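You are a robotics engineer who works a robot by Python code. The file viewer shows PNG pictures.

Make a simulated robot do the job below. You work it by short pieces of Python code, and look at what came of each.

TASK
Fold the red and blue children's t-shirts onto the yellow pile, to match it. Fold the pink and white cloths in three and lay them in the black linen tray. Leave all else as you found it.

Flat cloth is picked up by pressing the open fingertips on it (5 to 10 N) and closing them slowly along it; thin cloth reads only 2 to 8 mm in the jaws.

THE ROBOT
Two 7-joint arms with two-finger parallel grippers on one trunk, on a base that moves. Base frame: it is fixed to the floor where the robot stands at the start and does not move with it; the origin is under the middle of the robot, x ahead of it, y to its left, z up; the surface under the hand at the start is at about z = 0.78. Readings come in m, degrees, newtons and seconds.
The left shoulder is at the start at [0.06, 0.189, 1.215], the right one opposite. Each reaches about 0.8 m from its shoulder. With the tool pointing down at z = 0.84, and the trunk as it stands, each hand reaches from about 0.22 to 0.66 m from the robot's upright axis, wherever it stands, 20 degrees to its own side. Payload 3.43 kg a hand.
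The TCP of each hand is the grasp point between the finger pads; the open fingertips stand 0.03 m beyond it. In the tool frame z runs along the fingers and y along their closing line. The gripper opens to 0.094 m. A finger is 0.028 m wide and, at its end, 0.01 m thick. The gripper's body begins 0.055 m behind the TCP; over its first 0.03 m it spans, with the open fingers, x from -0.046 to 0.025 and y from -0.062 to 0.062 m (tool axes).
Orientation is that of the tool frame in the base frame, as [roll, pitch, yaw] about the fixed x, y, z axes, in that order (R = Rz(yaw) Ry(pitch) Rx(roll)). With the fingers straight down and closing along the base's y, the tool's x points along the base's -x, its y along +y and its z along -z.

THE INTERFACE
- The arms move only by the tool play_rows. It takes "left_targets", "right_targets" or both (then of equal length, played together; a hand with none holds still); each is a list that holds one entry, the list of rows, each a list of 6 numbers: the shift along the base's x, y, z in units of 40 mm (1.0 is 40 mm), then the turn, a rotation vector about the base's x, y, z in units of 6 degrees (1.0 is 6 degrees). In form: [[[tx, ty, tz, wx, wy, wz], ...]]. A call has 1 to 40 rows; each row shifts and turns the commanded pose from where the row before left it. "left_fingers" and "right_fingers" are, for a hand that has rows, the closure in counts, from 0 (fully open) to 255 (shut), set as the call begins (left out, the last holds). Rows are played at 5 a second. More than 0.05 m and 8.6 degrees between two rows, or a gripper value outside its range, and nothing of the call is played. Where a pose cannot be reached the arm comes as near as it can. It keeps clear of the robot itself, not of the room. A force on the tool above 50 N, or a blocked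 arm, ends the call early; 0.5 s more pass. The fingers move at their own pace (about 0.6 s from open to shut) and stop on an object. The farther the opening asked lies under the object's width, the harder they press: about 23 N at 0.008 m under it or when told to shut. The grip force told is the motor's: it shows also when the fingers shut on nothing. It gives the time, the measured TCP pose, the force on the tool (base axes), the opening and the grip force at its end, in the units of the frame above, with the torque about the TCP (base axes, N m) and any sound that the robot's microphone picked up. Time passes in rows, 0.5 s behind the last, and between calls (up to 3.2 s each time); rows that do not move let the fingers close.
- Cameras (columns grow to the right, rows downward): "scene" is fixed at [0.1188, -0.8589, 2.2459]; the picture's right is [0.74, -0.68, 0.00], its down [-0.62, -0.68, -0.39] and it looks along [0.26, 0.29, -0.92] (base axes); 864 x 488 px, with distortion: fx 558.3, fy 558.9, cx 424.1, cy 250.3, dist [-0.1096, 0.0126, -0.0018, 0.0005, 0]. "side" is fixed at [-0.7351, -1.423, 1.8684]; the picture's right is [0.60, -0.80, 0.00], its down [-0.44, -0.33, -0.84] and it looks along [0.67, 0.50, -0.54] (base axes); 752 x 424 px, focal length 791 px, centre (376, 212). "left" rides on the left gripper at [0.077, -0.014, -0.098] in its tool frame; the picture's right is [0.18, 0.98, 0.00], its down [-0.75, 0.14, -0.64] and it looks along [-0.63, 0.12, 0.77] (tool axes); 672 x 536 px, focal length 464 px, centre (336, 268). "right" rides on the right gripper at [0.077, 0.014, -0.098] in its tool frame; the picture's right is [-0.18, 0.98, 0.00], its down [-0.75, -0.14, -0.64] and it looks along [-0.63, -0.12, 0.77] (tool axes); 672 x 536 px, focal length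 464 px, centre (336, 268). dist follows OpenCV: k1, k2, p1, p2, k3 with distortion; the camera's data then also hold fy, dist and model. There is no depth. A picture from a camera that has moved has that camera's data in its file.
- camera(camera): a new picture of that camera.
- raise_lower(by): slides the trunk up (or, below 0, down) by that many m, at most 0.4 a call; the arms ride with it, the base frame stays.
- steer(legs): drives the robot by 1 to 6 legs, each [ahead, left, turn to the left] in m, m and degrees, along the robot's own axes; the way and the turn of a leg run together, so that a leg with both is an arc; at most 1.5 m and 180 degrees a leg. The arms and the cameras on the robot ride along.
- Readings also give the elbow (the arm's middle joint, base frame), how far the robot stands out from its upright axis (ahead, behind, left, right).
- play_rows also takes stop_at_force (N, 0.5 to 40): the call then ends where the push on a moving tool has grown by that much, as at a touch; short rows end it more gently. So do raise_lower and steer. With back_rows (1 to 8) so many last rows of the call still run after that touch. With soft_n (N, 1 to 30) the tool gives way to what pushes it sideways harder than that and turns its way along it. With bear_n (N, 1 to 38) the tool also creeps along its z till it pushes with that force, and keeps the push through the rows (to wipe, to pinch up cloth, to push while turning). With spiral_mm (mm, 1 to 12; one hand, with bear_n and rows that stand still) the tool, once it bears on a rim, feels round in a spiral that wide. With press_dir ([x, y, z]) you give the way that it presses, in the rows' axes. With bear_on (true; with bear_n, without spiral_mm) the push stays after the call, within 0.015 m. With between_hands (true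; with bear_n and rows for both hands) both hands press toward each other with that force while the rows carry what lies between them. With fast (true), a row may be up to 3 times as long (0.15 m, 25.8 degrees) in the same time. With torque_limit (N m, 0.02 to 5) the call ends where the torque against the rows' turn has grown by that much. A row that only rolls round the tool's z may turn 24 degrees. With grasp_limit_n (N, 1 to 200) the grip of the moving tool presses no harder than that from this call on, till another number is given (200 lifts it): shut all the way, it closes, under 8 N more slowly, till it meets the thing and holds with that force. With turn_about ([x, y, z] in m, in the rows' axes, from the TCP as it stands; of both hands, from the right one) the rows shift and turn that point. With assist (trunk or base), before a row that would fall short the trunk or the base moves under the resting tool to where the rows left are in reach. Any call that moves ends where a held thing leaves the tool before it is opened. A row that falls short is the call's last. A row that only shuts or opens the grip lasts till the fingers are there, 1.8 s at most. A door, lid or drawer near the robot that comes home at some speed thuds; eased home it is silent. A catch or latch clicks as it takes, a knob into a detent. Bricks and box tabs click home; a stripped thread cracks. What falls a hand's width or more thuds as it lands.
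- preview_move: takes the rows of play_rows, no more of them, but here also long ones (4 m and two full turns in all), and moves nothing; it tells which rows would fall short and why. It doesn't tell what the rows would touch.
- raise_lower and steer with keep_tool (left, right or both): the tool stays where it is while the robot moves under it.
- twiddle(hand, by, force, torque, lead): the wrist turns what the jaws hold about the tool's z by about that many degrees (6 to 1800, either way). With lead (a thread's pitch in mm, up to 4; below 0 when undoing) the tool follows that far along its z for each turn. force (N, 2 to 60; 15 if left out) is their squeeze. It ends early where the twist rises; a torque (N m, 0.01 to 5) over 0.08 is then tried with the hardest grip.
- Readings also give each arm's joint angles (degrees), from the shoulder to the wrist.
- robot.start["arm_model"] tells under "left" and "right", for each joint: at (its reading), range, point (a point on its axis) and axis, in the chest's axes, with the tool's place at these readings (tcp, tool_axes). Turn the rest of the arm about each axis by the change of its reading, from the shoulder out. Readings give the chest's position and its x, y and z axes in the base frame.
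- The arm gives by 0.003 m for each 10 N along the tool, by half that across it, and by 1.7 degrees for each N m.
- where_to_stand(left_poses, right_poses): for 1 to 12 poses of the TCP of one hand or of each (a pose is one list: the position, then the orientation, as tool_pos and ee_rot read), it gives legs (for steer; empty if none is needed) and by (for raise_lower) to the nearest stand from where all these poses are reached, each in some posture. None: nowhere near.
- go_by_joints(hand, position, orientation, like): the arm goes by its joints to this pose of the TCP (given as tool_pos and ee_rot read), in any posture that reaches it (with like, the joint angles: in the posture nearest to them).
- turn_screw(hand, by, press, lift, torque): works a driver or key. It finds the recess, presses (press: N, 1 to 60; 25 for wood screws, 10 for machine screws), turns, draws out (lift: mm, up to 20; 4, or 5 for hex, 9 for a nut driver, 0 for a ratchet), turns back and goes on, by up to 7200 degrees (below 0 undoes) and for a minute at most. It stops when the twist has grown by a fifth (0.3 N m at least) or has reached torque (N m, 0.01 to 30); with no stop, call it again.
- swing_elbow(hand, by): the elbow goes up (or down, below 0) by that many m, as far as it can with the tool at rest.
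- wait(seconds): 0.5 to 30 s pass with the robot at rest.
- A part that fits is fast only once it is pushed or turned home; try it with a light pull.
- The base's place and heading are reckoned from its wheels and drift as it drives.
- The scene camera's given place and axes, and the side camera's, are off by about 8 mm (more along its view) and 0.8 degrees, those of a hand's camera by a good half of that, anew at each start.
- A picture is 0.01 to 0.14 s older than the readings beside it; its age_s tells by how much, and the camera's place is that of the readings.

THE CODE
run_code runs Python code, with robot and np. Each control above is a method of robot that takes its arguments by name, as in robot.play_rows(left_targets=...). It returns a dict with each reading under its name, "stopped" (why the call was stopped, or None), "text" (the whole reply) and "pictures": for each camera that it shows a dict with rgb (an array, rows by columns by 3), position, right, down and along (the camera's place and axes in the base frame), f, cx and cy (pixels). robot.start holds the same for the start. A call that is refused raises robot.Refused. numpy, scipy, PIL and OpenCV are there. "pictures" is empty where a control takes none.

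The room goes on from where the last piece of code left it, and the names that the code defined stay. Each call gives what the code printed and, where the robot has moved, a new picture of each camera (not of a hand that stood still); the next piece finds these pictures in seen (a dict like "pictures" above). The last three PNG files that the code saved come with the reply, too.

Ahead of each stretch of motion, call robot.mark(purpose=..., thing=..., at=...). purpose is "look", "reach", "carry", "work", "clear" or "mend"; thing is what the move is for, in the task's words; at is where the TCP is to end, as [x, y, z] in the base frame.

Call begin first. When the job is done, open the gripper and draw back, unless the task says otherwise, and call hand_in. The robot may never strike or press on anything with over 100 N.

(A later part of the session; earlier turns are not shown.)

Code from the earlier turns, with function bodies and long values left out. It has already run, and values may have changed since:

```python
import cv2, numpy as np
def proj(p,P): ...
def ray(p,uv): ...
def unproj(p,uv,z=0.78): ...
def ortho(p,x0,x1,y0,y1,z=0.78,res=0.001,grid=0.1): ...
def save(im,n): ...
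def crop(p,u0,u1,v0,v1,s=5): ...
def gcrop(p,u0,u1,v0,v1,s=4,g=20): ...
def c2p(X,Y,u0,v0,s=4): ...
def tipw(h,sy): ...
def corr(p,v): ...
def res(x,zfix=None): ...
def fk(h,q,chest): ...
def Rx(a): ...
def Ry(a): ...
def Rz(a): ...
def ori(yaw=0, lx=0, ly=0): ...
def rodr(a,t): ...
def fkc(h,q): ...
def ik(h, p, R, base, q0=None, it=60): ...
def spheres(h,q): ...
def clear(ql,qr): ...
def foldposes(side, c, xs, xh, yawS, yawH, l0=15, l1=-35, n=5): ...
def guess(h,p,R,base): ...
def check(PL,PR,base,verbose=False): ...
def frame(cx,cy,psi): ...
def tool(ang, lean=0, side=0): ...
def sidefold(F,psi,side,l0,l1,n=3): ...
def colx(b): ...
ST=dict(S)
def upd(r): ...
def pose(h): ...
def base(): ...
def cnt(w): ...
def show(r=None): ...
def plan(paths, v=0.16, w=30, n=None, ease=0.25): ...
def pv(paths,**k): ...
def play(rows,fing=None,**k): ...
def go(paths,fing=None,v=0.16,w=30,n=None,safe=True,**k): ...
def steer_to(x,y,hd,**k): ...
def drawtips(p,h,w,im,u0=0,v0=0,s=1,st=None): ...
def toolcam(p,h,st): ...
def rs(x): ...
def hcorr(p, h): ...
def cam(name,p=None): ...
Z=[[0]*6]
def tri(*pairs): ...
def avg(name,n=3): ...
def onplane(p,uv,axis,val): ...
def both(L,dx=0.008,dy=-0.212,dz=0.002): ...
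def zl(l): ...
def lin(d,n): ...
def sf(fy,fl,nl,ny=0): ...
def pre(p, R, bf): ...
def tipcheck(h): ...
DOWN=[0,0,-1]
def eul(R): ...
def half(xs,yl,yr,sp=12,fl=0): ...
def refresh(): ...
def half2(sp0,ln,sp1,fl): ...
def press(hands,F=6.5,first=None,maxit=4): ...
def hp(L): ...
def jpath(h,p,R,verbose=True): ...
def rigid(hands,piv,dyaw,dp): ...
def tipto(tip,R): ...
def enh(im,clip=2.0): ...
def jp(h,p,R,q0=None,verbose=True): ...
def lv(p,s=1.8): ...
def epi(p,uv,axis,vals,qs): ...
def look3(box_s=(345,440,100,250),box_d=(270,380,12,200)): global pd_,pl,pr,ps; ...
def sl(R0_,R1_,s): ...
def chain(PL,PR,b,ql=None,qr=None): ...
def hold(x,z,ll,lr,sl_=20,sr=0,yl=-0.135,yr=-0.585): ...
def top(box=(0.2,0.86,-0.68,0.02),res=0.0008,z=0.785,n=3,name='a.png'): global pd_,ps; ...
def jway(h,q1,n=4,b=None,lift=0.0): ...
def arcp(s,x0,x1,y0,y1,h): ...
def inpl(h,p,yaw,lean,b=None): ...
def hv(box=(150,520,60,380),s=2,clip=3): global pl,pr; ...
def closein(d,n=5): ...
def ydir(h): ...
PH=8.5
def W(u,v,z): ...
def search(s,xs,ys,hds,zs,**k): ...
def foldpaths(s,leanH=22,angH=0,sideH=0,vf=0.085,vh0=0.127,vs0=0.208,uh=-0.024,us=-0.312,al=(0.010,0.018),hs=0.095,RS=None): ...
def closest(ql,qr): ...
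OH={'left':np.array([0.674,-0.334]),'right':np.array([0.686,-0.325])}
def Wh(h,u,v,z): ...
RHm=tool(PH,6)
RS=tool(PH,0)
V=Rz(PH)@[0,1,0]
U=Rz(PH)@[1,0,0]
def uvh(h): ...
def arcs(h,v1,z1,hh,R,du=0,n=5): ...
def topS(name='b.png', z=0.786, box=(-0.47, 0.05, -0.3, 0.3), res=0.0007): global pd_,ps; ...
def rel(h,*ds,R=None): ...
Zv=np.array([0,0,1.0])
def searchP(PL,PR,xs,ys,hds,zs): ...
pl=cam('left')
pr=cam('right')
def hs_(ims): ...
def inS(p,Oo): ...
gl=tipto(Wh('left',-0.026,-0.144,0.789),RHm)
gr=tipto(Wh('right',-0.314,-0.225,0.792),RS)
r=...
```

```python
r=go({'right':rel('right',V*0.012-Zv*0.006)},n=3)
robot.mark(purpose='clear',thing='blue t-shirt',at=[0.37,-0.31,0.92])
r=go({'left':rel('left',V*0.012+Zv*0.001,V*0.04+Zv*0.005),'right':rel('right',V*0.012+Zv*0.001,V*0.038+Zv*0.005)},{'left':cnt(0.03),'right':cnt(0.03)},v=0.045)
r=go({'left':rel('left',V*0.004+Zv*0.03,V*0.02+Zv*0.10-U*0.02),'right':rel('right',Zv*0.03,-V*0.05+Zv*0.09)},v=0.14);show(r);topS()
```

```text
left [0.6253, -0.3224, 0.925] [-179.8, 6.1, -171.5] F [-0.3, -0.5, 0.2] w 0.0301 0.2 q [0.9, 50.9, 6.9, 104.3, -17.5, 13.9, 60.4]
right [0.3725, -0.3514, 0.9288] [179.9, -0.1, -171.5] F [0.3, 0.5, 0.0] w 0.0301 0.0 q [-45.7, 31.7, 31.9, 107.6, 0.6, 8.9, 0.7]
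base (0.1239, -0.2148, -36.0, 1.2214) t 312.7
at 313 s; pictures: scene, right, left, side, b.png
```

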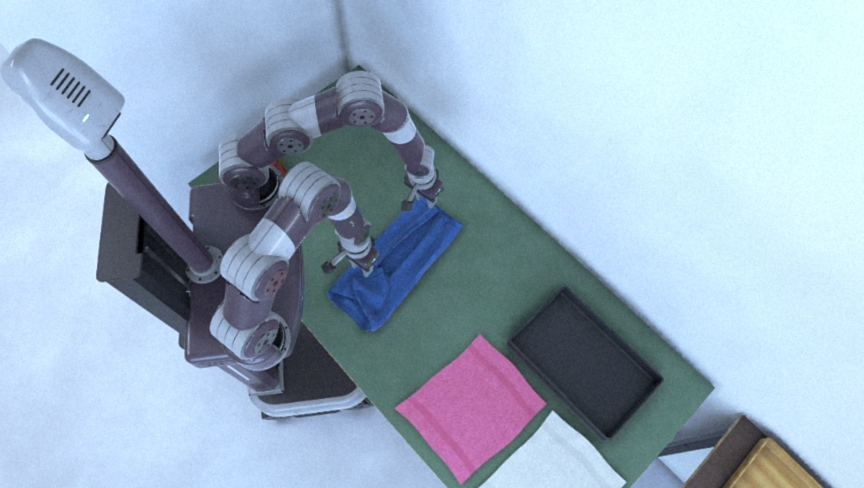

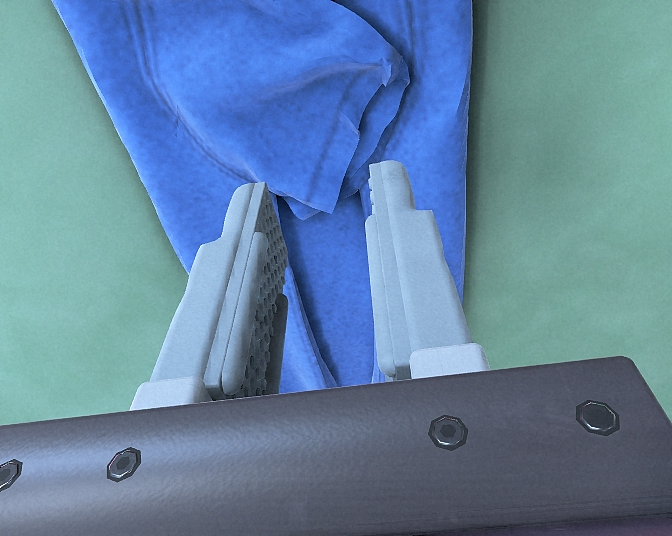

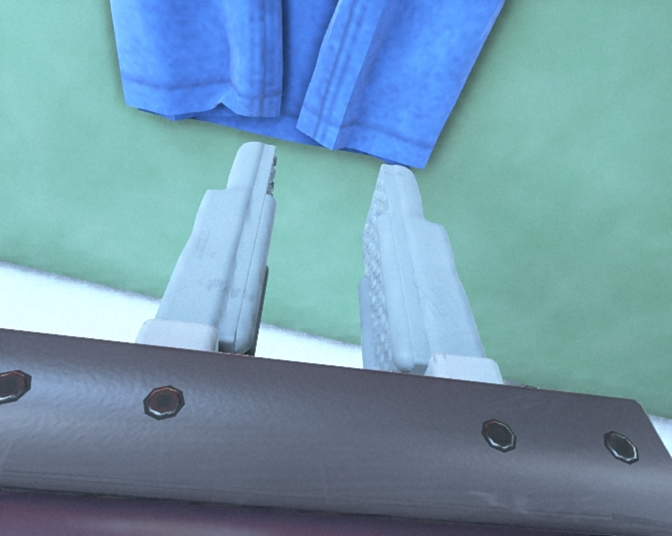

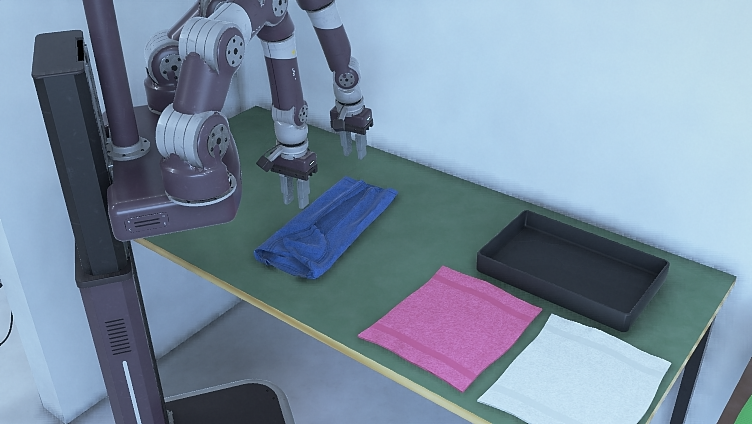

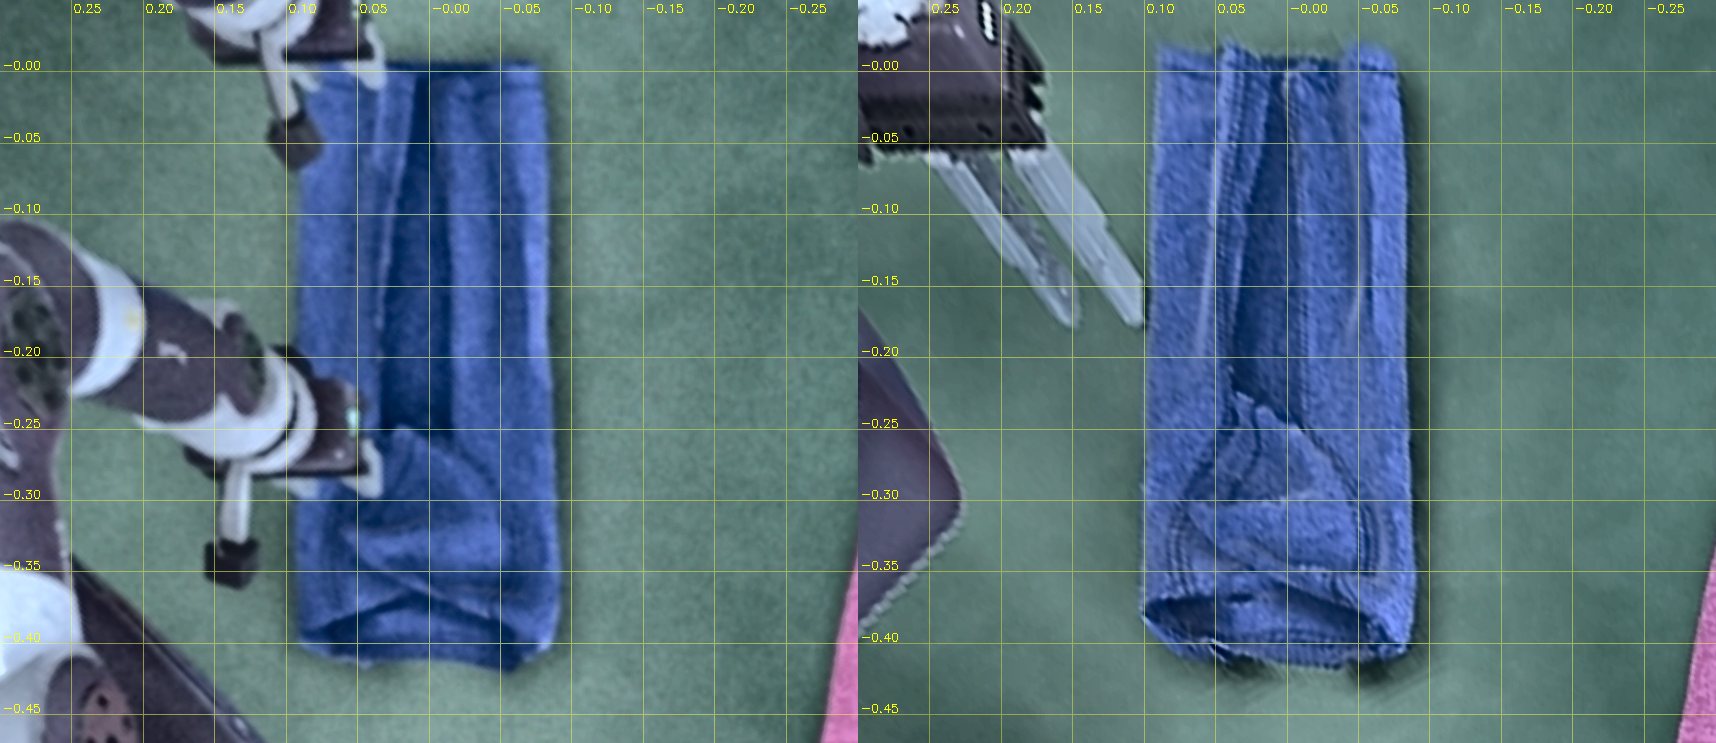

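```python
OH={'left':np.array([0.678,-0.331]),'right':np.array([0.684,-0.329])}
def halfpath(h,b,u0=-0.372,u1=-0.040,v=0.068,l0=7,l1=18,z0=0.785,z1=0.812,hh=0.15):
    s=1 if h=='left' else -1;out=[]
    for t in np.linspace(0,1,7):
        a=np.pi*t;k=(1-np.cos(a))/2
        p=Wh(h,u0+(u1-u0)*k,s*v,z0+(z1-z0)*t+hh*np.sin(a))
        _,R=inpl(h,p,PH-90*s,l0+(l1-l0)*t,b);out.append(tipto(p,R))
    return out
for ub in(-0.62,-0.65):
    bf=(*W(ub,0,0)[:2],PH,1.2214);print(bf)
    _=chain(halfpath('left',bf),halfpath('right',bf),bf,[-30,55,25,125,0,-25,-60],[-30,55,25,125,0,-25,-60])
```

```text
(np.float64(0.06681016471561152), np.float64(-0.4196418349003586), 8.5, 1.2214)
[ 0.297 -0.317  0.815] [-34.  60.  28. 121.  -0. -36. -56.] 0.0001 | [ 0.323 -0.454  0.815] [-32.  60.  28. 121.  -0. -36. -58.] 0.0 [-0.058  0.037]
[ 0.318 -0.314  0.894] [-31.  44.  24. 133.   0. -30. -59.] 0.0 | [ 0.344 -0.451  0.894] [-29.  44.  24. 132.  -0. -29. -61.] 0.0 [-0.007  0.051]
[ 0.377 -0.305  0.953] [-25.  35.  15. 133.   0. -14. -65.] 0.0 | [ 0.404 -0.442  0.953] [-23.  35.  15. 133.  -0. -13. -66.] 0.0 [0.052 0.095]
[ 0.458 -0.293  0.978] [-19.  37.   8. 123.   0.  -1. -71.] 0.0001 | [ 0.485 -0.43   0.978] [-18.  38.   8. 122.  -1.   0. -71.] 0.0002 [0.051 0.174]
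[ 0.539 -0.281  0.962] [-16.  48.   4. 107.  -1.   7. -73.] 0.0003 | [ 0.566 -0.417  0.962] [-15.  49.   3. 106.   0.   8. -75.] 0.0002 [0.049 0.245]
[ 0.598 -0.272  0.911] [-14.  62.   1.  91.  -0.  10. -76.] 0.0002 | [ 0.625 -0.409  0.911] [-13.  63.   1.  90.   0.  11. -77.] 0.0002 [0.049 0.265]
[ 0.619 -0.269  0.841] [-13.  75.   1.  79.  -0.   7. -76.] 0.0002 | [ 0.646 -0.406  0.841] [-13.  76.   1.  78.   0.   8. -78.] 0.0002 [0.05  0.267]
(np.float64(0.037139688814754046), np.float64(-0.42407611723424693), 8.5, 1.2214)
[ 0.297 -0.317  0.815] [-30.  60.  25. 118.   0. -31. -60.] 0.0 | [ 0.323 -0.453  0.815] [-28.  60.  25. 118.  -0. -30. -62.] 0.0 [-0.027  0.066]
[ 0.318 -0.314  0.894] [-27.  45.  21. 129.   0. -24. -63.] 0.0 | [ 0.344 -0.451  0.894] [-26.  45.  21. 129.  -0. -23. -64.] 0.0 [0.015 0.077]
[ 0.377 -0.305  0.953] [-23.  37.  13. 128.   0.  -9. -68.] 0.0003 | [ 0.403 -0.442  0.953] [-21.  37.  13. 128.  -0.  -9. -69.] 0.0003 [0.05  0.124]
[ 0.458 -0.293  0.978] [-18.  40.   6. 117.  -0.   4. -72.] 0.0003 | [ 0.484 -0.43   0.978] [-17.  41.   6. 116.  -0.   5. -73.] 0.0002 [0.049 0.203]
[ 0.539 -0.281  0.962] [-15.  52.   2. 100.  -0.  12. -75.] 0.0002 | [ 0.566 -0.417  0.962] [-14.  52.   2.  99.   0.  13. -76.] 0.0002 [0.049 0.264]
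[ 0.598 -0.272  0.911] [-13.  66.  -1.  83.  -0.  15. -77.] 0.0002 | [ 0.625 -0.408  0.911] [-13.  67.  -1.  81.   0.  16. -78.] 0.0003 [0.049 0.28 ]
[ 0.619 -0.269  0.841] [-13.  80.  -2.  70.  -0.  14. -77.] 0.0003 | [ 0.646 -0.405  0.841] [-12.  81.  -2.  68.   0.  15. -78.] 0.0003 [0.05  0.282]
at 313 s; pictures: none, as the robot has not moved
```

```python
for ub,z,l1 in((-0.68,1.2214,22),(-0.70,1.2214,26),(-0.68,1.15,22),(-0.70,1.15,26)):
    bf=(*W(ub,0,0)[:2],PH,z)
    A=halfpath('left',bf,l1=l1);B=halfpath('right',bf,l1=l1)
    A.append((A[-1][0]+U*0.035,A[-1][1]));B.append((B[-1][0]+U*0.035,B[-1][1]))
    print(np.round(bf,3),check(A,B,bf))
bf=(*W(-0.70,0,0)[:2],PH,1.2214)
A=halfpath('left',bf,l1=26);B=halfpath('right',bf,l1=26);A.append((A[-1][0]+U*0.035,A[-1][1]));B.append((B[-1][0]+U*0.035,B[-1][1]))
_=chain(A,B,bf,[-30,55,25,125,0,-25,-60],[-30,55,25,125,0,-25,-60])
```

```text
[ 7.000e-03 -4.290e-01  8.500e+00  1.221e+00] (0.0, 0.018, 0.095)
[-0.012 -0.431  8.5    1.221] (0.0, 0.027, 0.115)
[ 7.00e-03 -4.29e-01  8.50e+00  1.15e+00] (0.0, 0.033, 0.09)
[-0.012 -0.431  8.5    1.15 ] (0.0, 0.041, 0.108)
[ 0.297 -0.318  0.815] [-25.  61.  21. 113.   0. -22. -65.] 0.0002 | [ 0.323 -0.453  0.815] [-23.  61.  20. 113.  -0. -21. -66.] 0.0 [0.011 0.114]
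[ 0.317 -0.314  0.894] [-23.  47.  18. 123.   0. -17. -67.] 0.0002 | [ 0.344 -0.451  0.894] [-22.  47.  18. 122.  -0. -17. -68.] 0.0002 [0.04  0.122]
[ 0.375 -0.305  0.953] [-20.  40.  11. 121.   0.  -6. -71.] 0.0002 | [ 0.402 -0.442  0.953] [-18.  40.  11. 121.  -0.  -5. -71.] 0.0002 [0.052 0.169]
[ 0.456 -0.293  0.977] [-16.  44.   5. 110.  -0.   5. -74.] 0.0002 | [ 0.483 -0.43   0.977] [-15.  45.   5. 108.  -0.   6. -75.] 0.0002 [0.052 0.239]
[ 0.536 -0.281  0.961] [-14.  56.   1.  92.  -0.  11. -76.] 0.0002 | [ 0.563 -0.418  0.961] [-13.  57.   1.  91.   0.  12. -77.] 0.0002 [0.052 0.276]
[ 0.595 -0.272  0.91 ] [-12.  71.  -2.  75.  -0.  13. -78.] 0.0 | [ 0.622 -0.409  0.91 ] [-11.  72.  -2.  73.   0.  15. -79.] 0.0 [0.052 0.291]
[ 0.615 -0.269  0.839] [-12.  86.  -3.  61.  -0.  10. -78.] 0.0 | [ 0.642 -0.407  0.839] [-11.  87.  -4.  59.   0.  12. -79.] 0.0 [0.054 0.291]
[ 0.65  -0.264  0.839] [-11.  96.  -9.  44.   1.  22. -80.] 0.0001 | [ 0.677 -0.401  0.839] [-10.  99. -10.  40.   1.  25. -80.] 0.0001 [0.054 0.305]
at 313 s; pictures: none, as the robot has not moved
```

```python
bf=(*[float(x) for x in W(-0.70,0,0)[:2]],PH,1.16)
hL=inpl('left',Wh('left',-0.385,0.072,0.89),PH-90,7,bf);hR=inpl('right',Wh('right',-0.385,-0.072,0.89),PH+90,7,bf)
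a=pre(*hL,bf);b=pre(*hR,bf)
q1,e=ik('left',*a,base(),[-23,40,18,123,0,-15,-67]);q2,e2=ik('right',*b,base(),[-23,40,18,123,0,-15,-67]);print(np.round(q1),e,np.round(q2),e2,clear(q1,q2))
A=jway('left',q1,lift=0.01);B=jway('right',q2,lift=0.01);_=chain(A,B,base())
robot.mark(purpose='reach',thing='blue t-shirt',at=[float(x) for x in hL[0]])
r=go({'left':A,'right':B},{'left':cnt(0.05),'right':cnt(0.05)},v=0.2,w=42)
r=steer_to(*bf[:3]);r=upd(robot.raise_lower(by=bf[3]-base()[3]));show(r)
pl=cam('left');pr=cam('right')
save(hs_([enh(ortho(inS(p,OH[h]),-0.47,-0.29,-0.13,0.13,0.79,0.0004,0.02),2) for p,h in((pl,'left'),(pr,'right'))]),'a.png')
```

```text
[-25.  33.  18. 131.   0.  -9. -65.] 0.00014849613729132853 [-24.  34.  18. 130.  -0.  -9. -66.] 9.244469020304199e-05 (np.float64(0.04772203277021533), np.float64(0.08834318357165535))
[ 0.569 -0.345  0.936] [ -6.  48.   5. 113. -13.   9.  29.] 0.0002 | [ 0.369 -0.381  0.941] [-40.  29.  32. 111.  -0.   6. -16.] 0.0002 [0.058 0.078]
[ 0.514 -0.355  0.945] [-12.  47.   1. 125. -11.   2.  -0.] 0.0003 | [ 0.362 -0.41   0.949] [-34.  27.  32. 115.  -1.   3. -32.] 0.0003 [0.036 0.095]
[ 0.463 -0.354  0.95 ] [-19.  36.  16. 124.  -8.  -2. -30.] 0.0003 | [ 0.352 -0.437  0.952] [-29.  24.  33. 118.  -9.  -0. -40.] 0.0002 [0.027 0.096]
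[ 0.418 -0.342  0.951] [-25.  27.  28. 125.  -0.  -7. -65.] 0.0002 | [ 0.339 -0.462  0.951] [-24.  14.  48. 111. -13.  -1. -54.] 0.0002 [0.052 0.088]
left [0.2825, -0.3329, 0.8907] [173.8, 2.7, 96.3] F [0.3, -0.4, 0.0] w 0.0503 0.0 q [-25.0, 9.6, 54.5, 108.5, -20.7, 0.6, -44.1]
right [0.3046, -0.4732, 0.8899] [-173.6, 2.7, -83.8] F [-0.2, 0.5, 0.0] w 0.0501 0.0 q [-24.9, 11.3, 53.2, 107.8, -18.3, 0.8, -46.7]
base (-0.0204, -0.4395, 6.1, 1.164) t 320.9
at 321 s; pictures: scene, right, left, side, a.png
```

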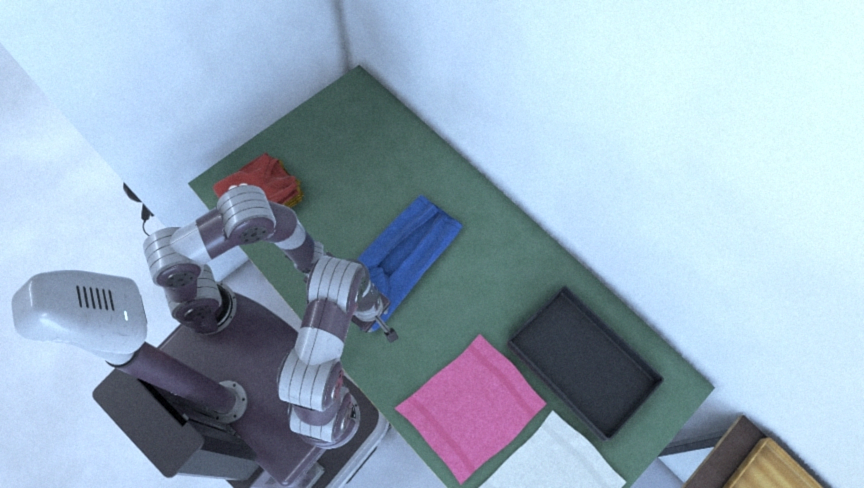

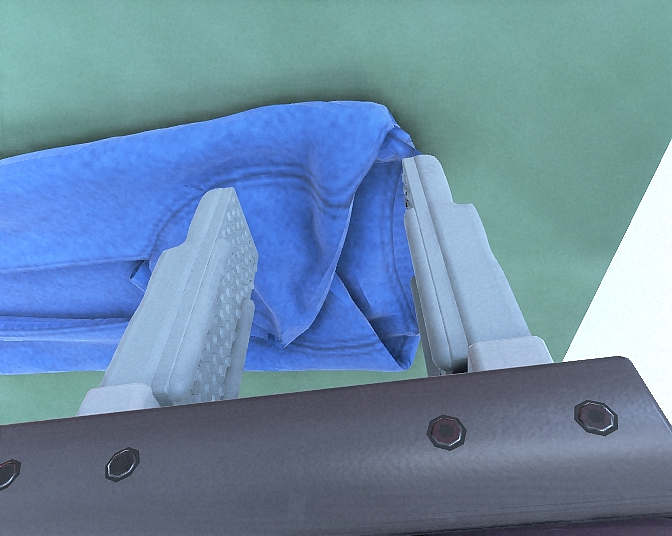

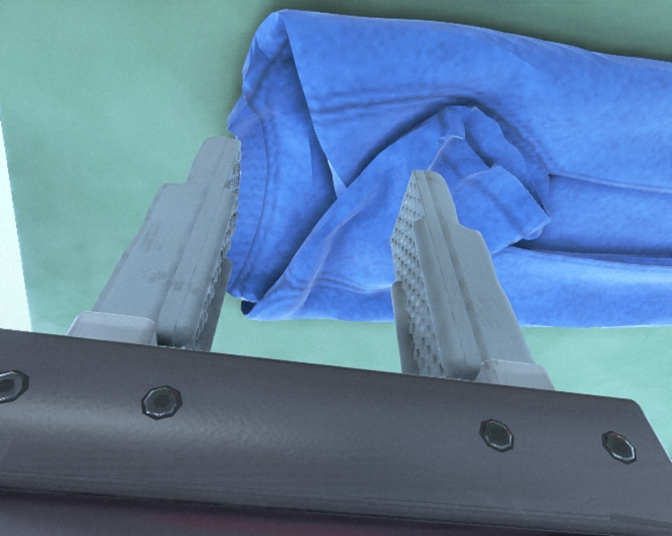

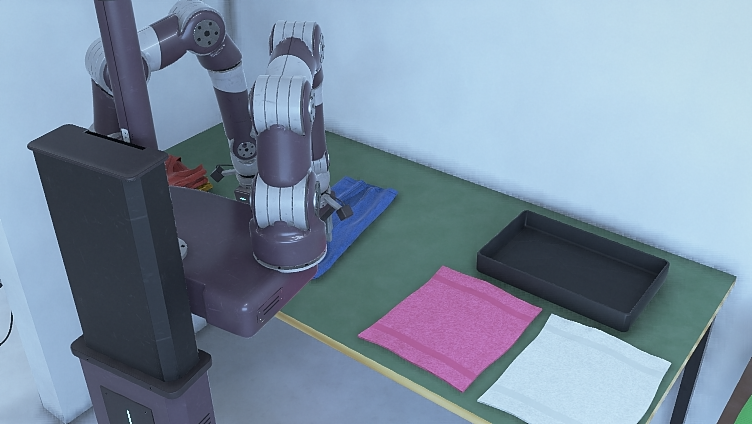

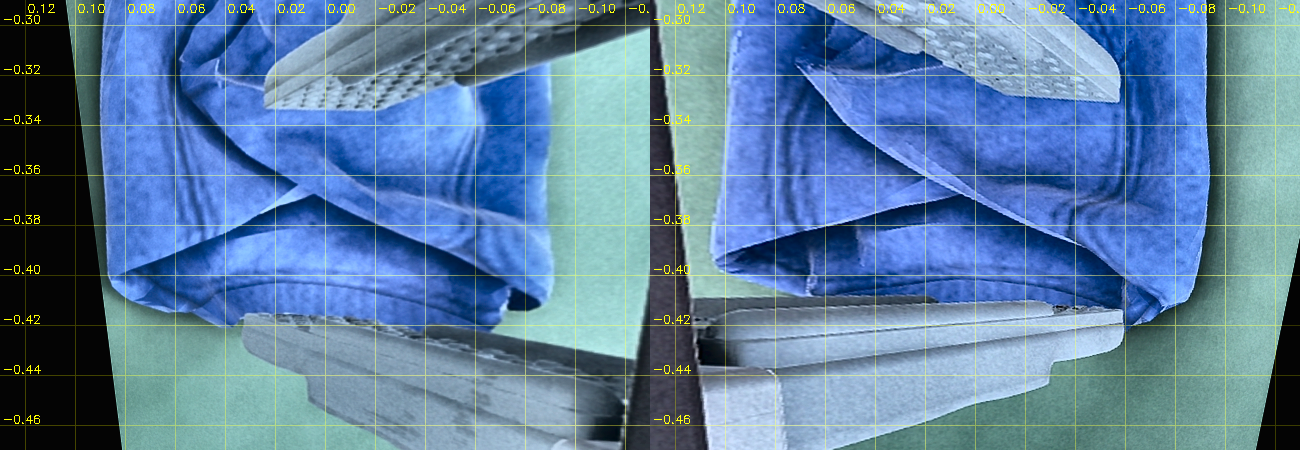

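```python
def hp(h,u,v,z,lean): 
    s=1 if h=='left' else -1;p=Wh(h,u,v,z);return tipto(p,inpl(h,p,PH-90*s,lean)[1])
gl=hp('left',-0.397,0.070,0.794,5);gr=hp('right',-0.400,-0.072,0.795,5)
robot.mark(purpose='reach',thing='blue t-shirt',at=[float(x) for x in gl[0]])
r=go({'left':[(gl[0]+[0,0,0.03],gl[1]),gl],'right':[(gr[0]+[0,0,0.03],gr[1]),gr]},{'left':cnt(0.048),'right':cnt(0.046)},v=0.09);show(r)
r=play({'left':Z*7,'right':Z*7},bear_n=7,press_dir=DOWN);show(r);hv()
```

```text
left [0.273, -0.3193, 0.8242] [175.6, 2.1, 98.5] F [0.2, -0.5, 0.1] w 0.0473 0.0 q [-22.7, 10.5, 76.0, 88.5, -20.4, 0.1, -44.5]
right [0.2967, -0.4606, 0.8252] [-175.4, 2.1, -81.5] F [0.0, 0.4, 0.1] w 0.046 0.1 q [-27.7, 16.8, 68.1, 89.7, -18.9, 0.3, -45.7]
base (-0.0204, -0.4395, 6.1, 1.164) t 322.6
left [0.2728, -0.3199, 0.8119] [175.5, 2.0, 98.5] F [0.0, 0.4, 2.5] w 0.0471 0.0 q [-22.9, 11.2, 79.8, 83.8, -20.4, 0.2, -44.4]
right [0.2965, -0.4605, 0.8146] [-175.4, 2.2, -81.5] F [1.4, -1.1, 9.0] w 0.0457 0.1 q [-27.6, 17.7, 70.6, 86.5, -19.0, 0.0, -45.6]
base (-0.0204, -0.4395, 6.1, 1.1643) t 324.2
at 324 s; pictures: scene, right, left, side, a.png
```

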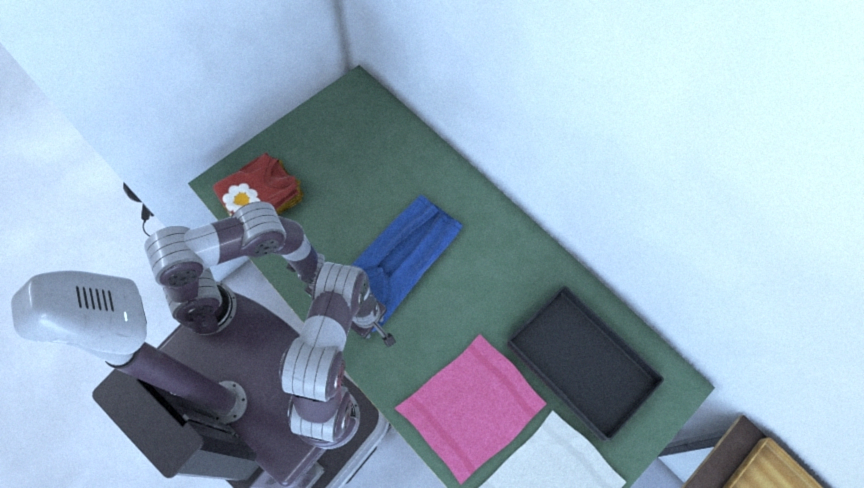

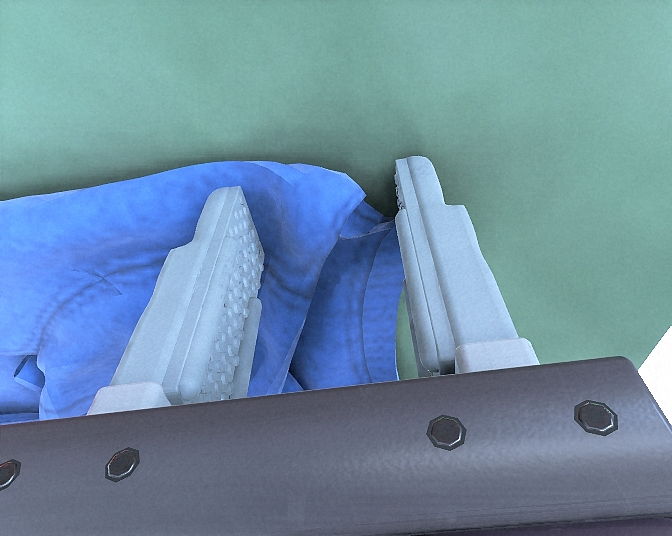

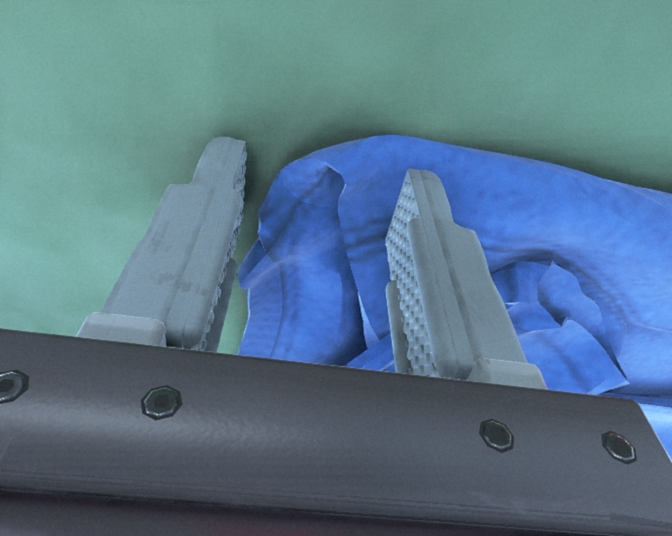

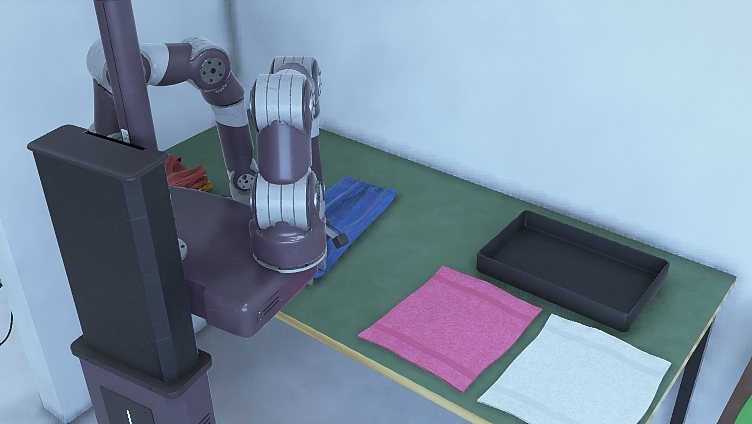

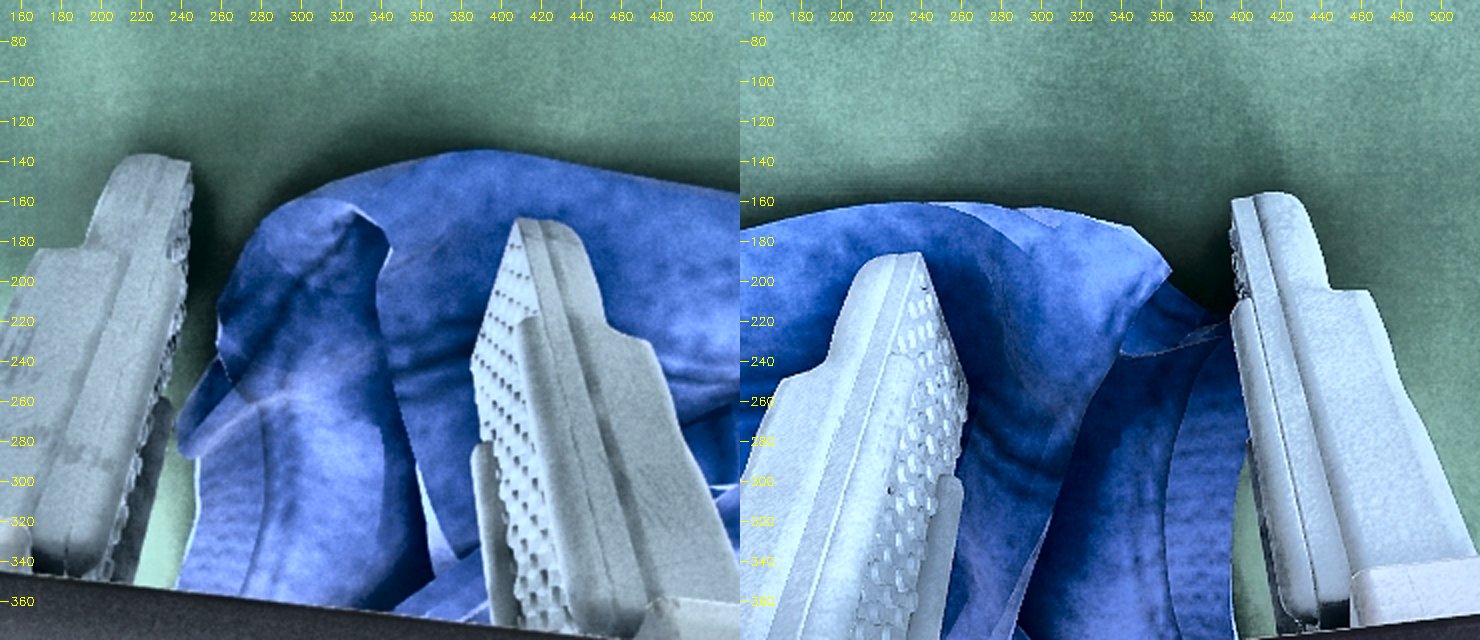

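```python
r=closein({'left':U*0.020-Zv*0.002,'right':U*0.019-Zv*0.0007},7);show(r)
print(uvh('left'),uvh('right'));hv()
def halfarc(h,u1,v1,z1=0.815,hh=0.15,l1=25):
    u0,v0,z0=uvh(h);out=[]
    for t in np.linspace(0,1,7)[1:]:
        a=np.pi*t;k=(1-np.cos(a))/2
        out.append(hp(h,u0+(u1-u0)*k,v0+(v1-v0)*t,z0+(z1-z0)*t+hh*np.sin(a),5+(l1-5)*t))
    return out
A=halfarc('left',-0.036,0.072);B=halfarc('right',-0.038,-0.070)
_=chain(A,B,base());pv({'left':A,'right':B},v=0.12)
```

```text
left [0.2921, -0.3168, 0.812] [175.0, 2.3, 98.4] F [-2.3, -2.0, 12.0] w 0.0046 22.5 q [-20.9, 17.2, 72.2, 85.6, -21.7, -0.5, -45.1]
right [0.3154, -0.4578, 0.8152] [-175.1, 2.4, -81.4] F [0.2, 2.1, 6.7] w 0.0053 14.8 q [-25.8, 24.5, 61.2, 89.5, -20.3, -0.7, -46.1]
base (-0.0204, -0.4395, 6.1, 1.1642) t 325.8
[-0.37694975  0.06987974  0.78213824] [-0.38102878 -0.07164655  0.78533586]
[ 0.313 -0.313  0.892] [-19.  15.  49. 108. -21.   0. -48.] 0.0002 | [ 0.337 -0.455  0.895] [-25.  25.  34. 113. -19.  -0. -49.] 0.0002 [0.053 0.119]
[ 0.373 -0.303  0.952] [-15.  29.  12. 122.  -1.   5. -71.] 0.0002 | [ 0.397 -0.446  0.955] [-21.  34.   5. 121.  -0.   8. -71.] 0.0003 [0.055 0.175]
[ 0.456 -0.291  0.978] [-12.  35.   6. 109.  -0.  15. -75.] 0.0002 | [ 0.48  -0.433  0.979] [-18.  41.  -1. 107.   0.  18. -75.] 0.0002 [0.055 0.254]
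[ 0.538 -0.278  0.962] [-10.  48.   2.  92.  -0.  20. -78.] 0.0002 | [ 0.563 -0.421  0.963] [-15.  54.  -4.  88.   0.  24. -77.] 0.0002 [0.056 0.297]
[ 0.598 -0.268  0.912] [ -8.  63.  -0.  75.  -0.  20. -79.] 0.0003 | [ 0.624 -0.411  0.913] [-14.  70.  -7.  70.   0.  25. -78.] 0.0 [0.057 0.307]
[ 0.619 -0.265  0.842] [ -8.  75.  -0.  65.  -0.  15. -79.] 0.0003 | [ 0.645 -0.408  0.842] [-14.  82.  -7.  59.   0.  21. -79.] 0.0 [0.058 0.301]
preview 23 every row is in reach
at 329 s; pictures: scene, right, left, side, a.png
```

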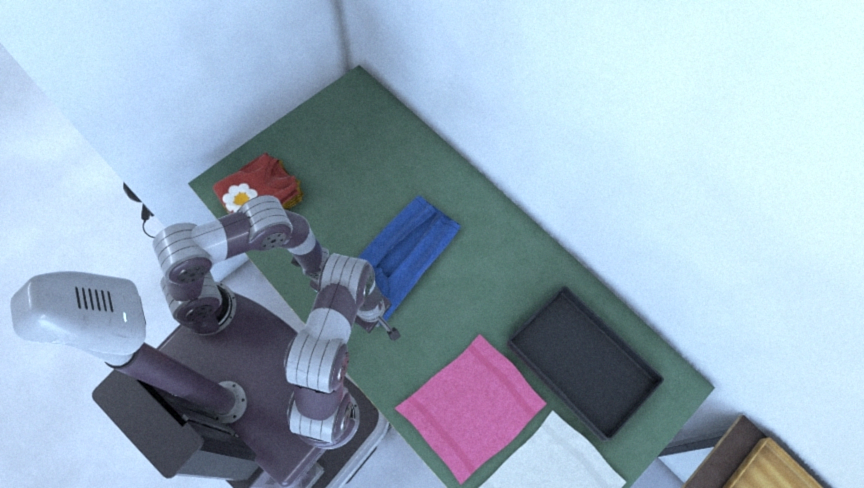

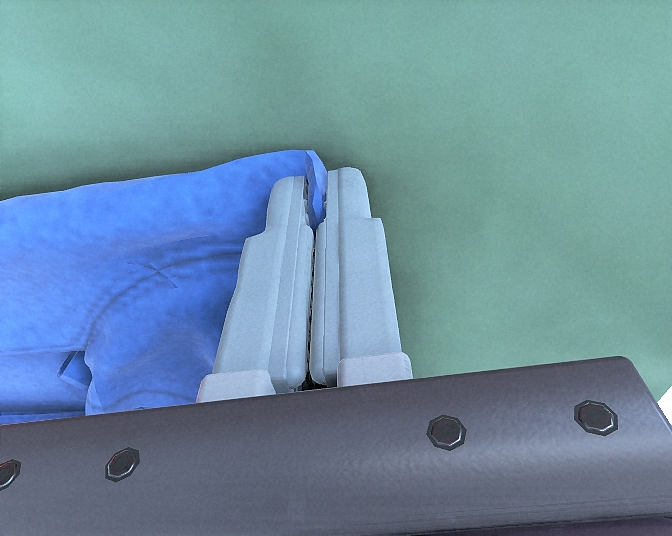

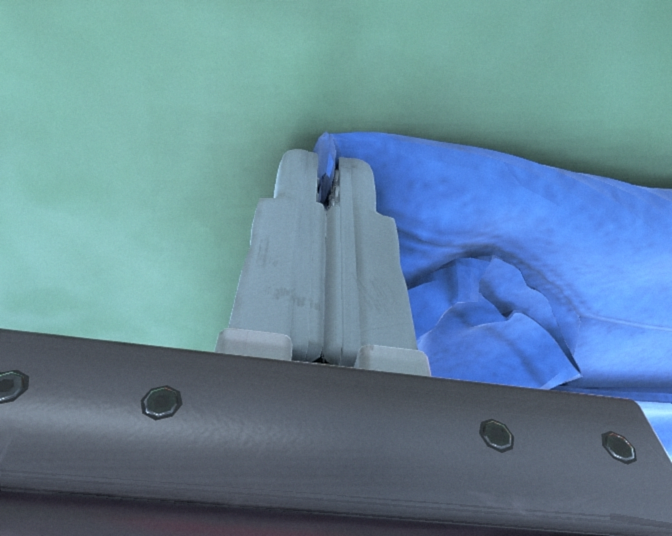

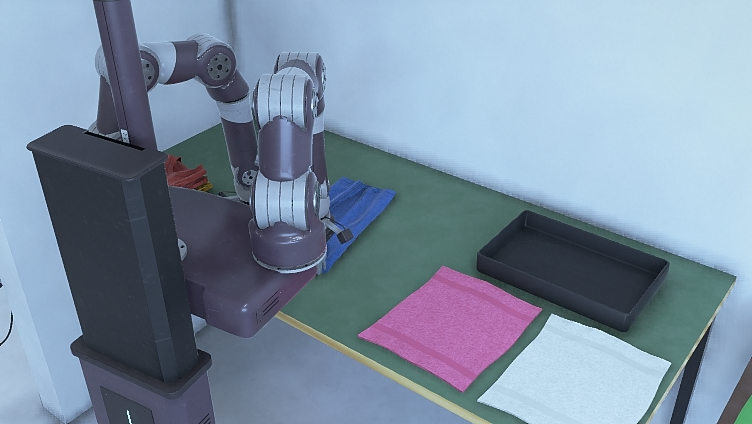

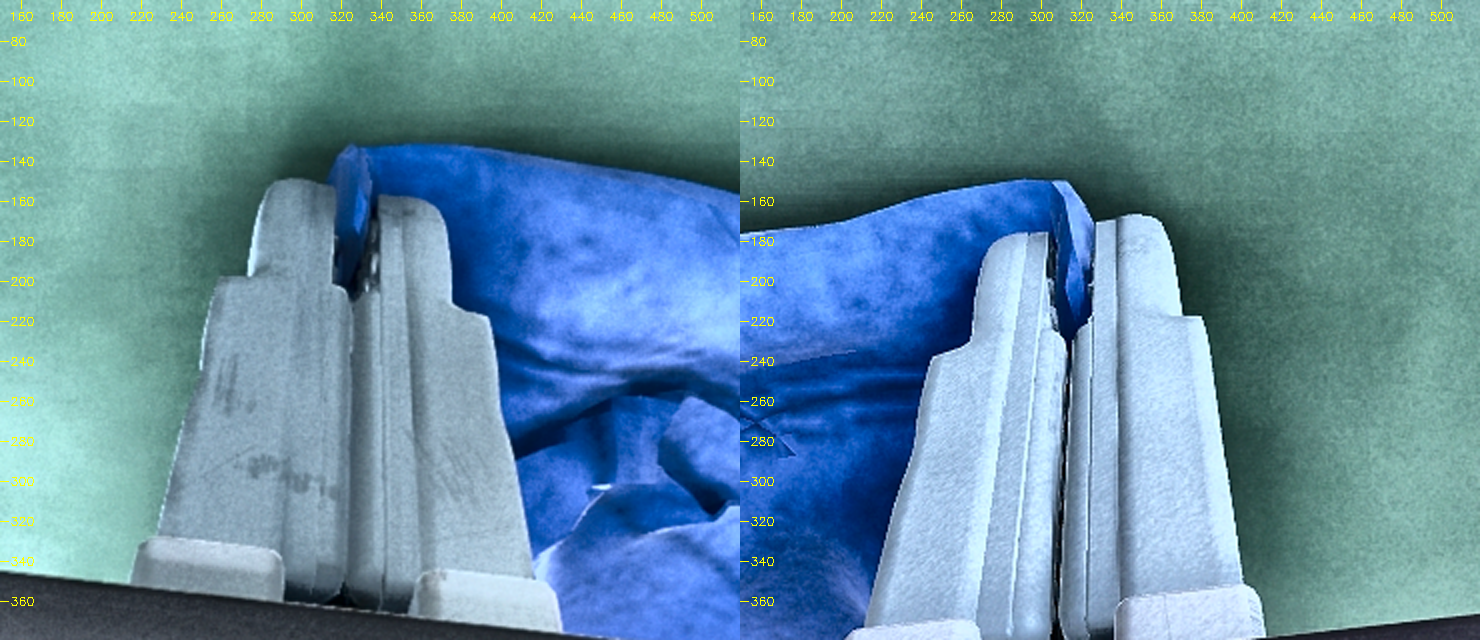

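```python
A=halfarc('left',-0.044,0.072,z1=0.82);B=halfarc('right',-0.046,-0.070,z1=0.82)
robot.mark(purpose='work',thing='blue t-shirt',at=[float(x) for x in A[-1][0]])
r=go({'left':A,'right':B},{'left':255,'right':255},v=0.12,grasp_limit_n=200);show(r)
topS(box=(-0.32,0.1,-0.2,0.2),res=0.0006)
pl=cam('left');pr=cam('right')
save(hs_([enh(ortho(inS(p,OH[h]),-0.16,0.06,-0.13,0.13,0.79,0.0004,0.02),2) for p,h in((pl,'left'),(pr,'right'))]),'a.png')
```

```text
left [0.6116, -0.2654, 0.8443] [156.0, 4.4, 97.8] F [0.5, -1.2, 0.7] w 0.0042 21.7 q [-8.4, 72.8, 1.0, 68.6, -0.4, 13.1, -78.8]
right [0.6376, -0.4091, 0.8448] [-156.0, 4.9, -80.4] F [-0.1, 1.2, 0.4] w 0.005 14.1 q [-13.7, 79.4, -5.6, 63.2, 0.5, 18.3, -79.1]
base (-0.0204, -0.4395, 6.1, 1.1671) t 335.3
at 336 s; pictures: scene, right, left, side, b.png, a.png
```

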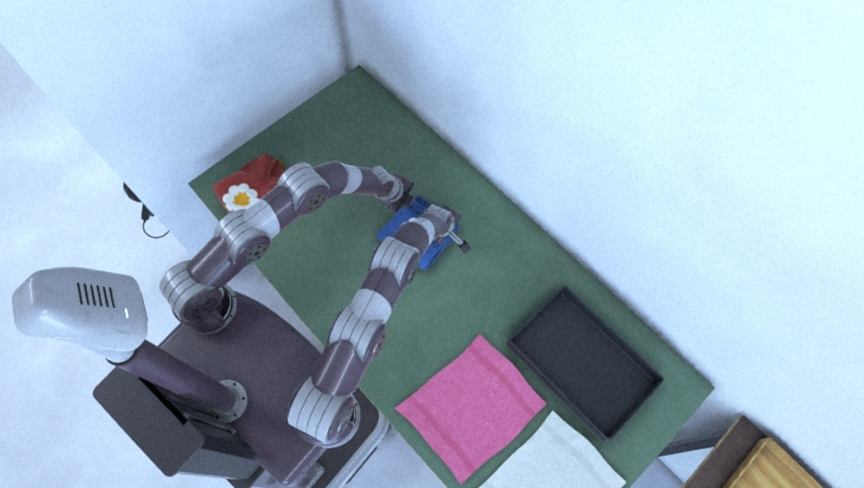

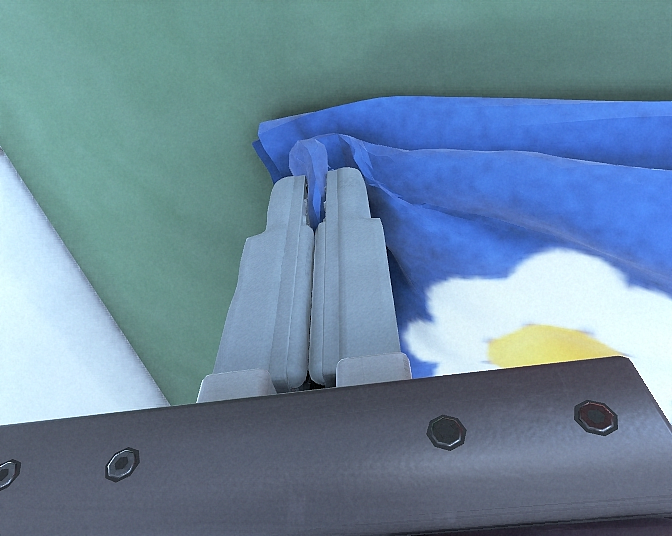

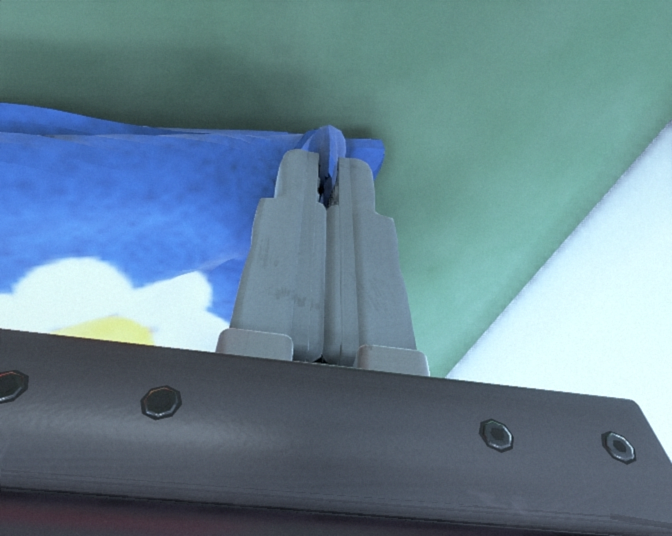

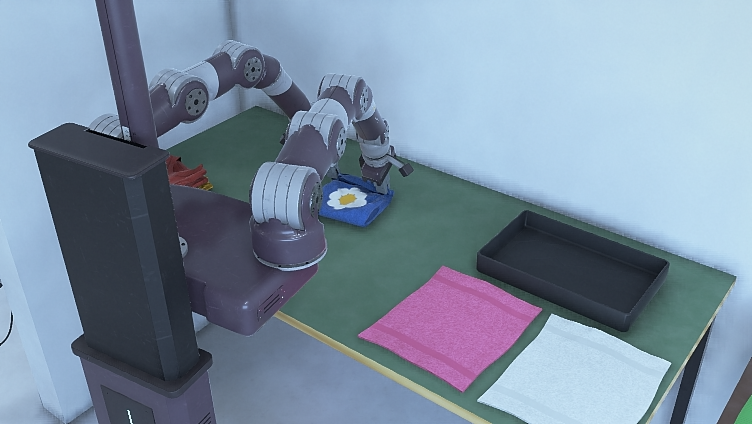

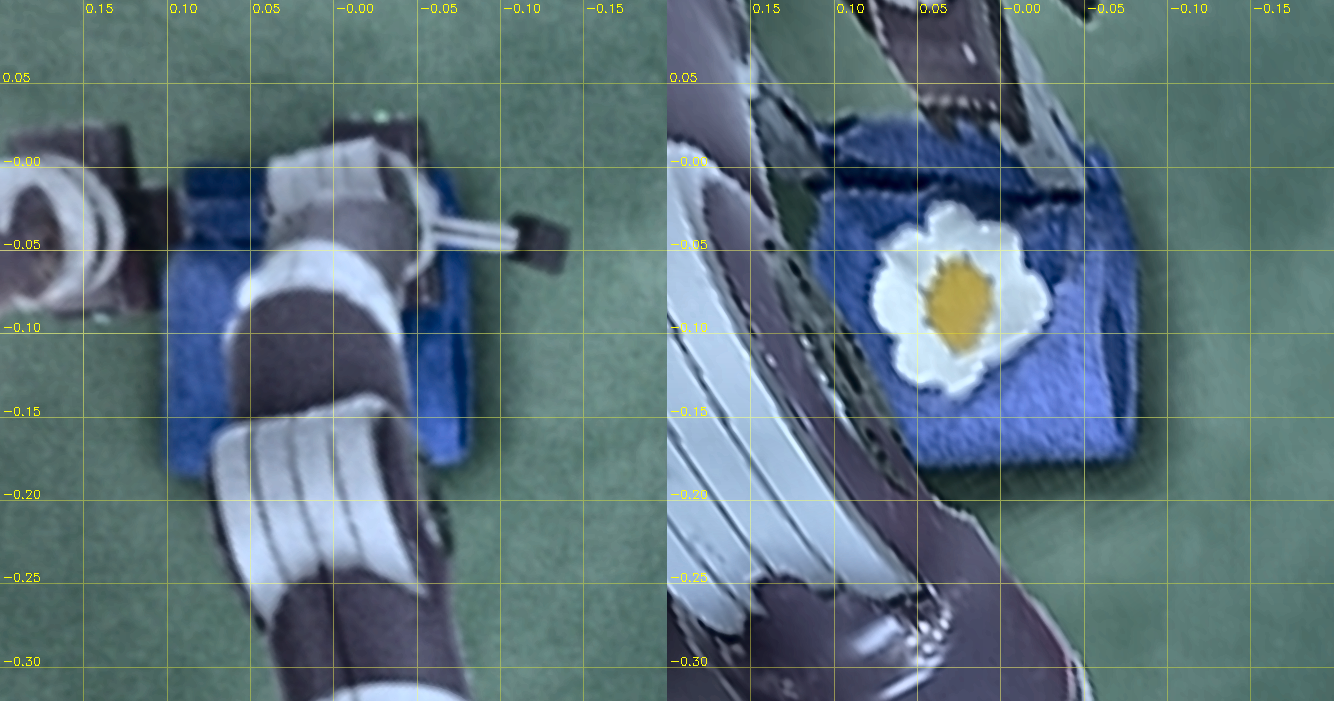

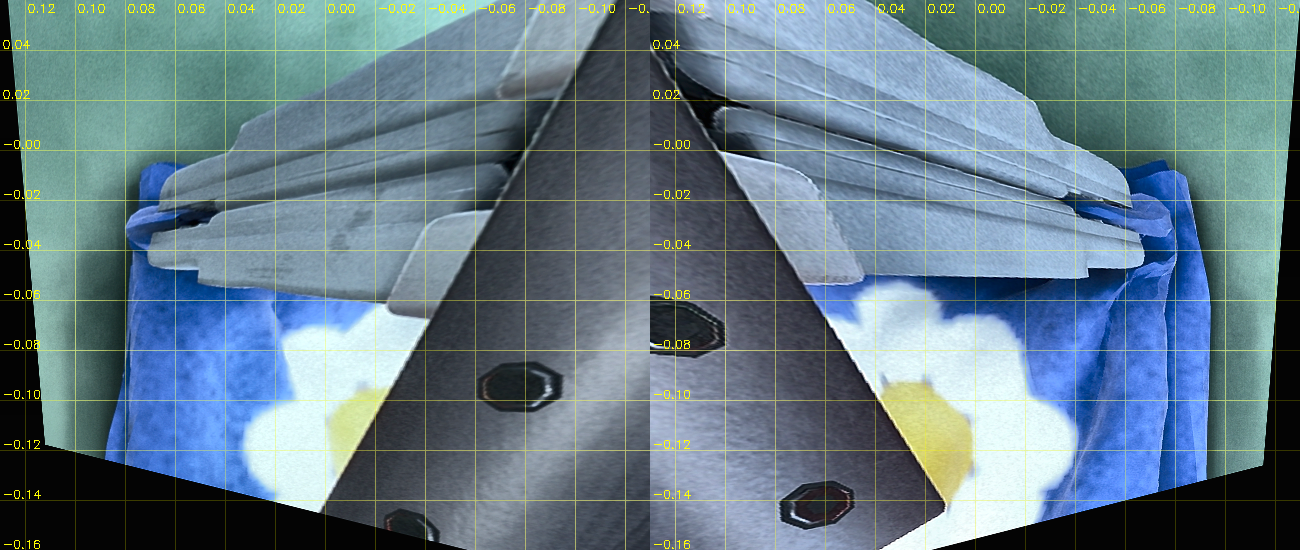

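```python
r=go({'left':rel('left',-V*0.003-Zv*0.004),'right':rel('right',-V*0.005-Zv*0.004+U*0.002)},n=2)
robot.mark(purpose='clear',thing='blue t-shirt',at=[0.6,-0.24,0.93])
A=rel('left',U*0.014+Zv*0.004,U*0.05+Zv*0.006);B=rel('right',U*0.014+Zv*0.004,U*0.05+Zv*0.006)
r=go({'left':A,'right':B},{'left':cnt(0.028),'right':cnt(0.028)},v=0.045);show(r)
A=rel('left',Zv*0.03,Zv*0.09+V*0.045-U*0.06);B=rel('right',Zv*0.03,Zv*0.09-V*0.045-U*0.06)
r=go({'left':A,'right':B},{'left':cnt(0.05),'right':cnt(0.05)},v=0.14);show(r)
topS(box=(-0.32,0.1,-0.2,0.2),res=0.0006,z=0.8)
pl=cam('left');pr=cam('right')
save(hs_([enh(ortho(inS(p,OH[h]),-0.2,0.06,-0.13,0.13,0.80,0.0004,0.02),2) for p,h in((pl,'left'),(pr,'right'))]),'a.png')
```

```text
left [0.6614, -0.2608, 0.8451] [155.7, 4.1, 97.6] F [0.1, -0.3, 0.3] w 0.0282 0.1 q [-7.8, 85.8, -5.9, 48.1, -0.2, 27.1, -79.8]
right [0.691, -0.4064, 0.8455] [-155.8, 4.5, -80.3] F [-0.5, 0.3, -0.3] w 0.0281 0.0 q [-12.3, 104.2, -14.8, 21.2, 0.6, 44.6, -80.6]
base (-0.0204, -0.4395, 6.1, 1.1678) t 340.1
left [0.5953, -0.2251, 0.9357] [155.7, 4.1, 97.7] F [0.3, -0.7, 0.3] w 0.0503 0.2 q [-3.8, 56.7, 2.0, 80.6, 5.8, 16.0, -89.1]
right [0.6372, -0.4603, 0.9355] [-155.7, 4.5, -80.3] F [-0.3, 0.2, -0.3] w 0.0499 0.1 q [-8.5, 64.7, -7.3, 77.7, 5.7, 20.3, -88.9]
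base (-0.0204, -0.4395, 6.1, 1.1663) t 342.0
at 342 s; pictures: scene, right, left, side, b.png, a.png
```

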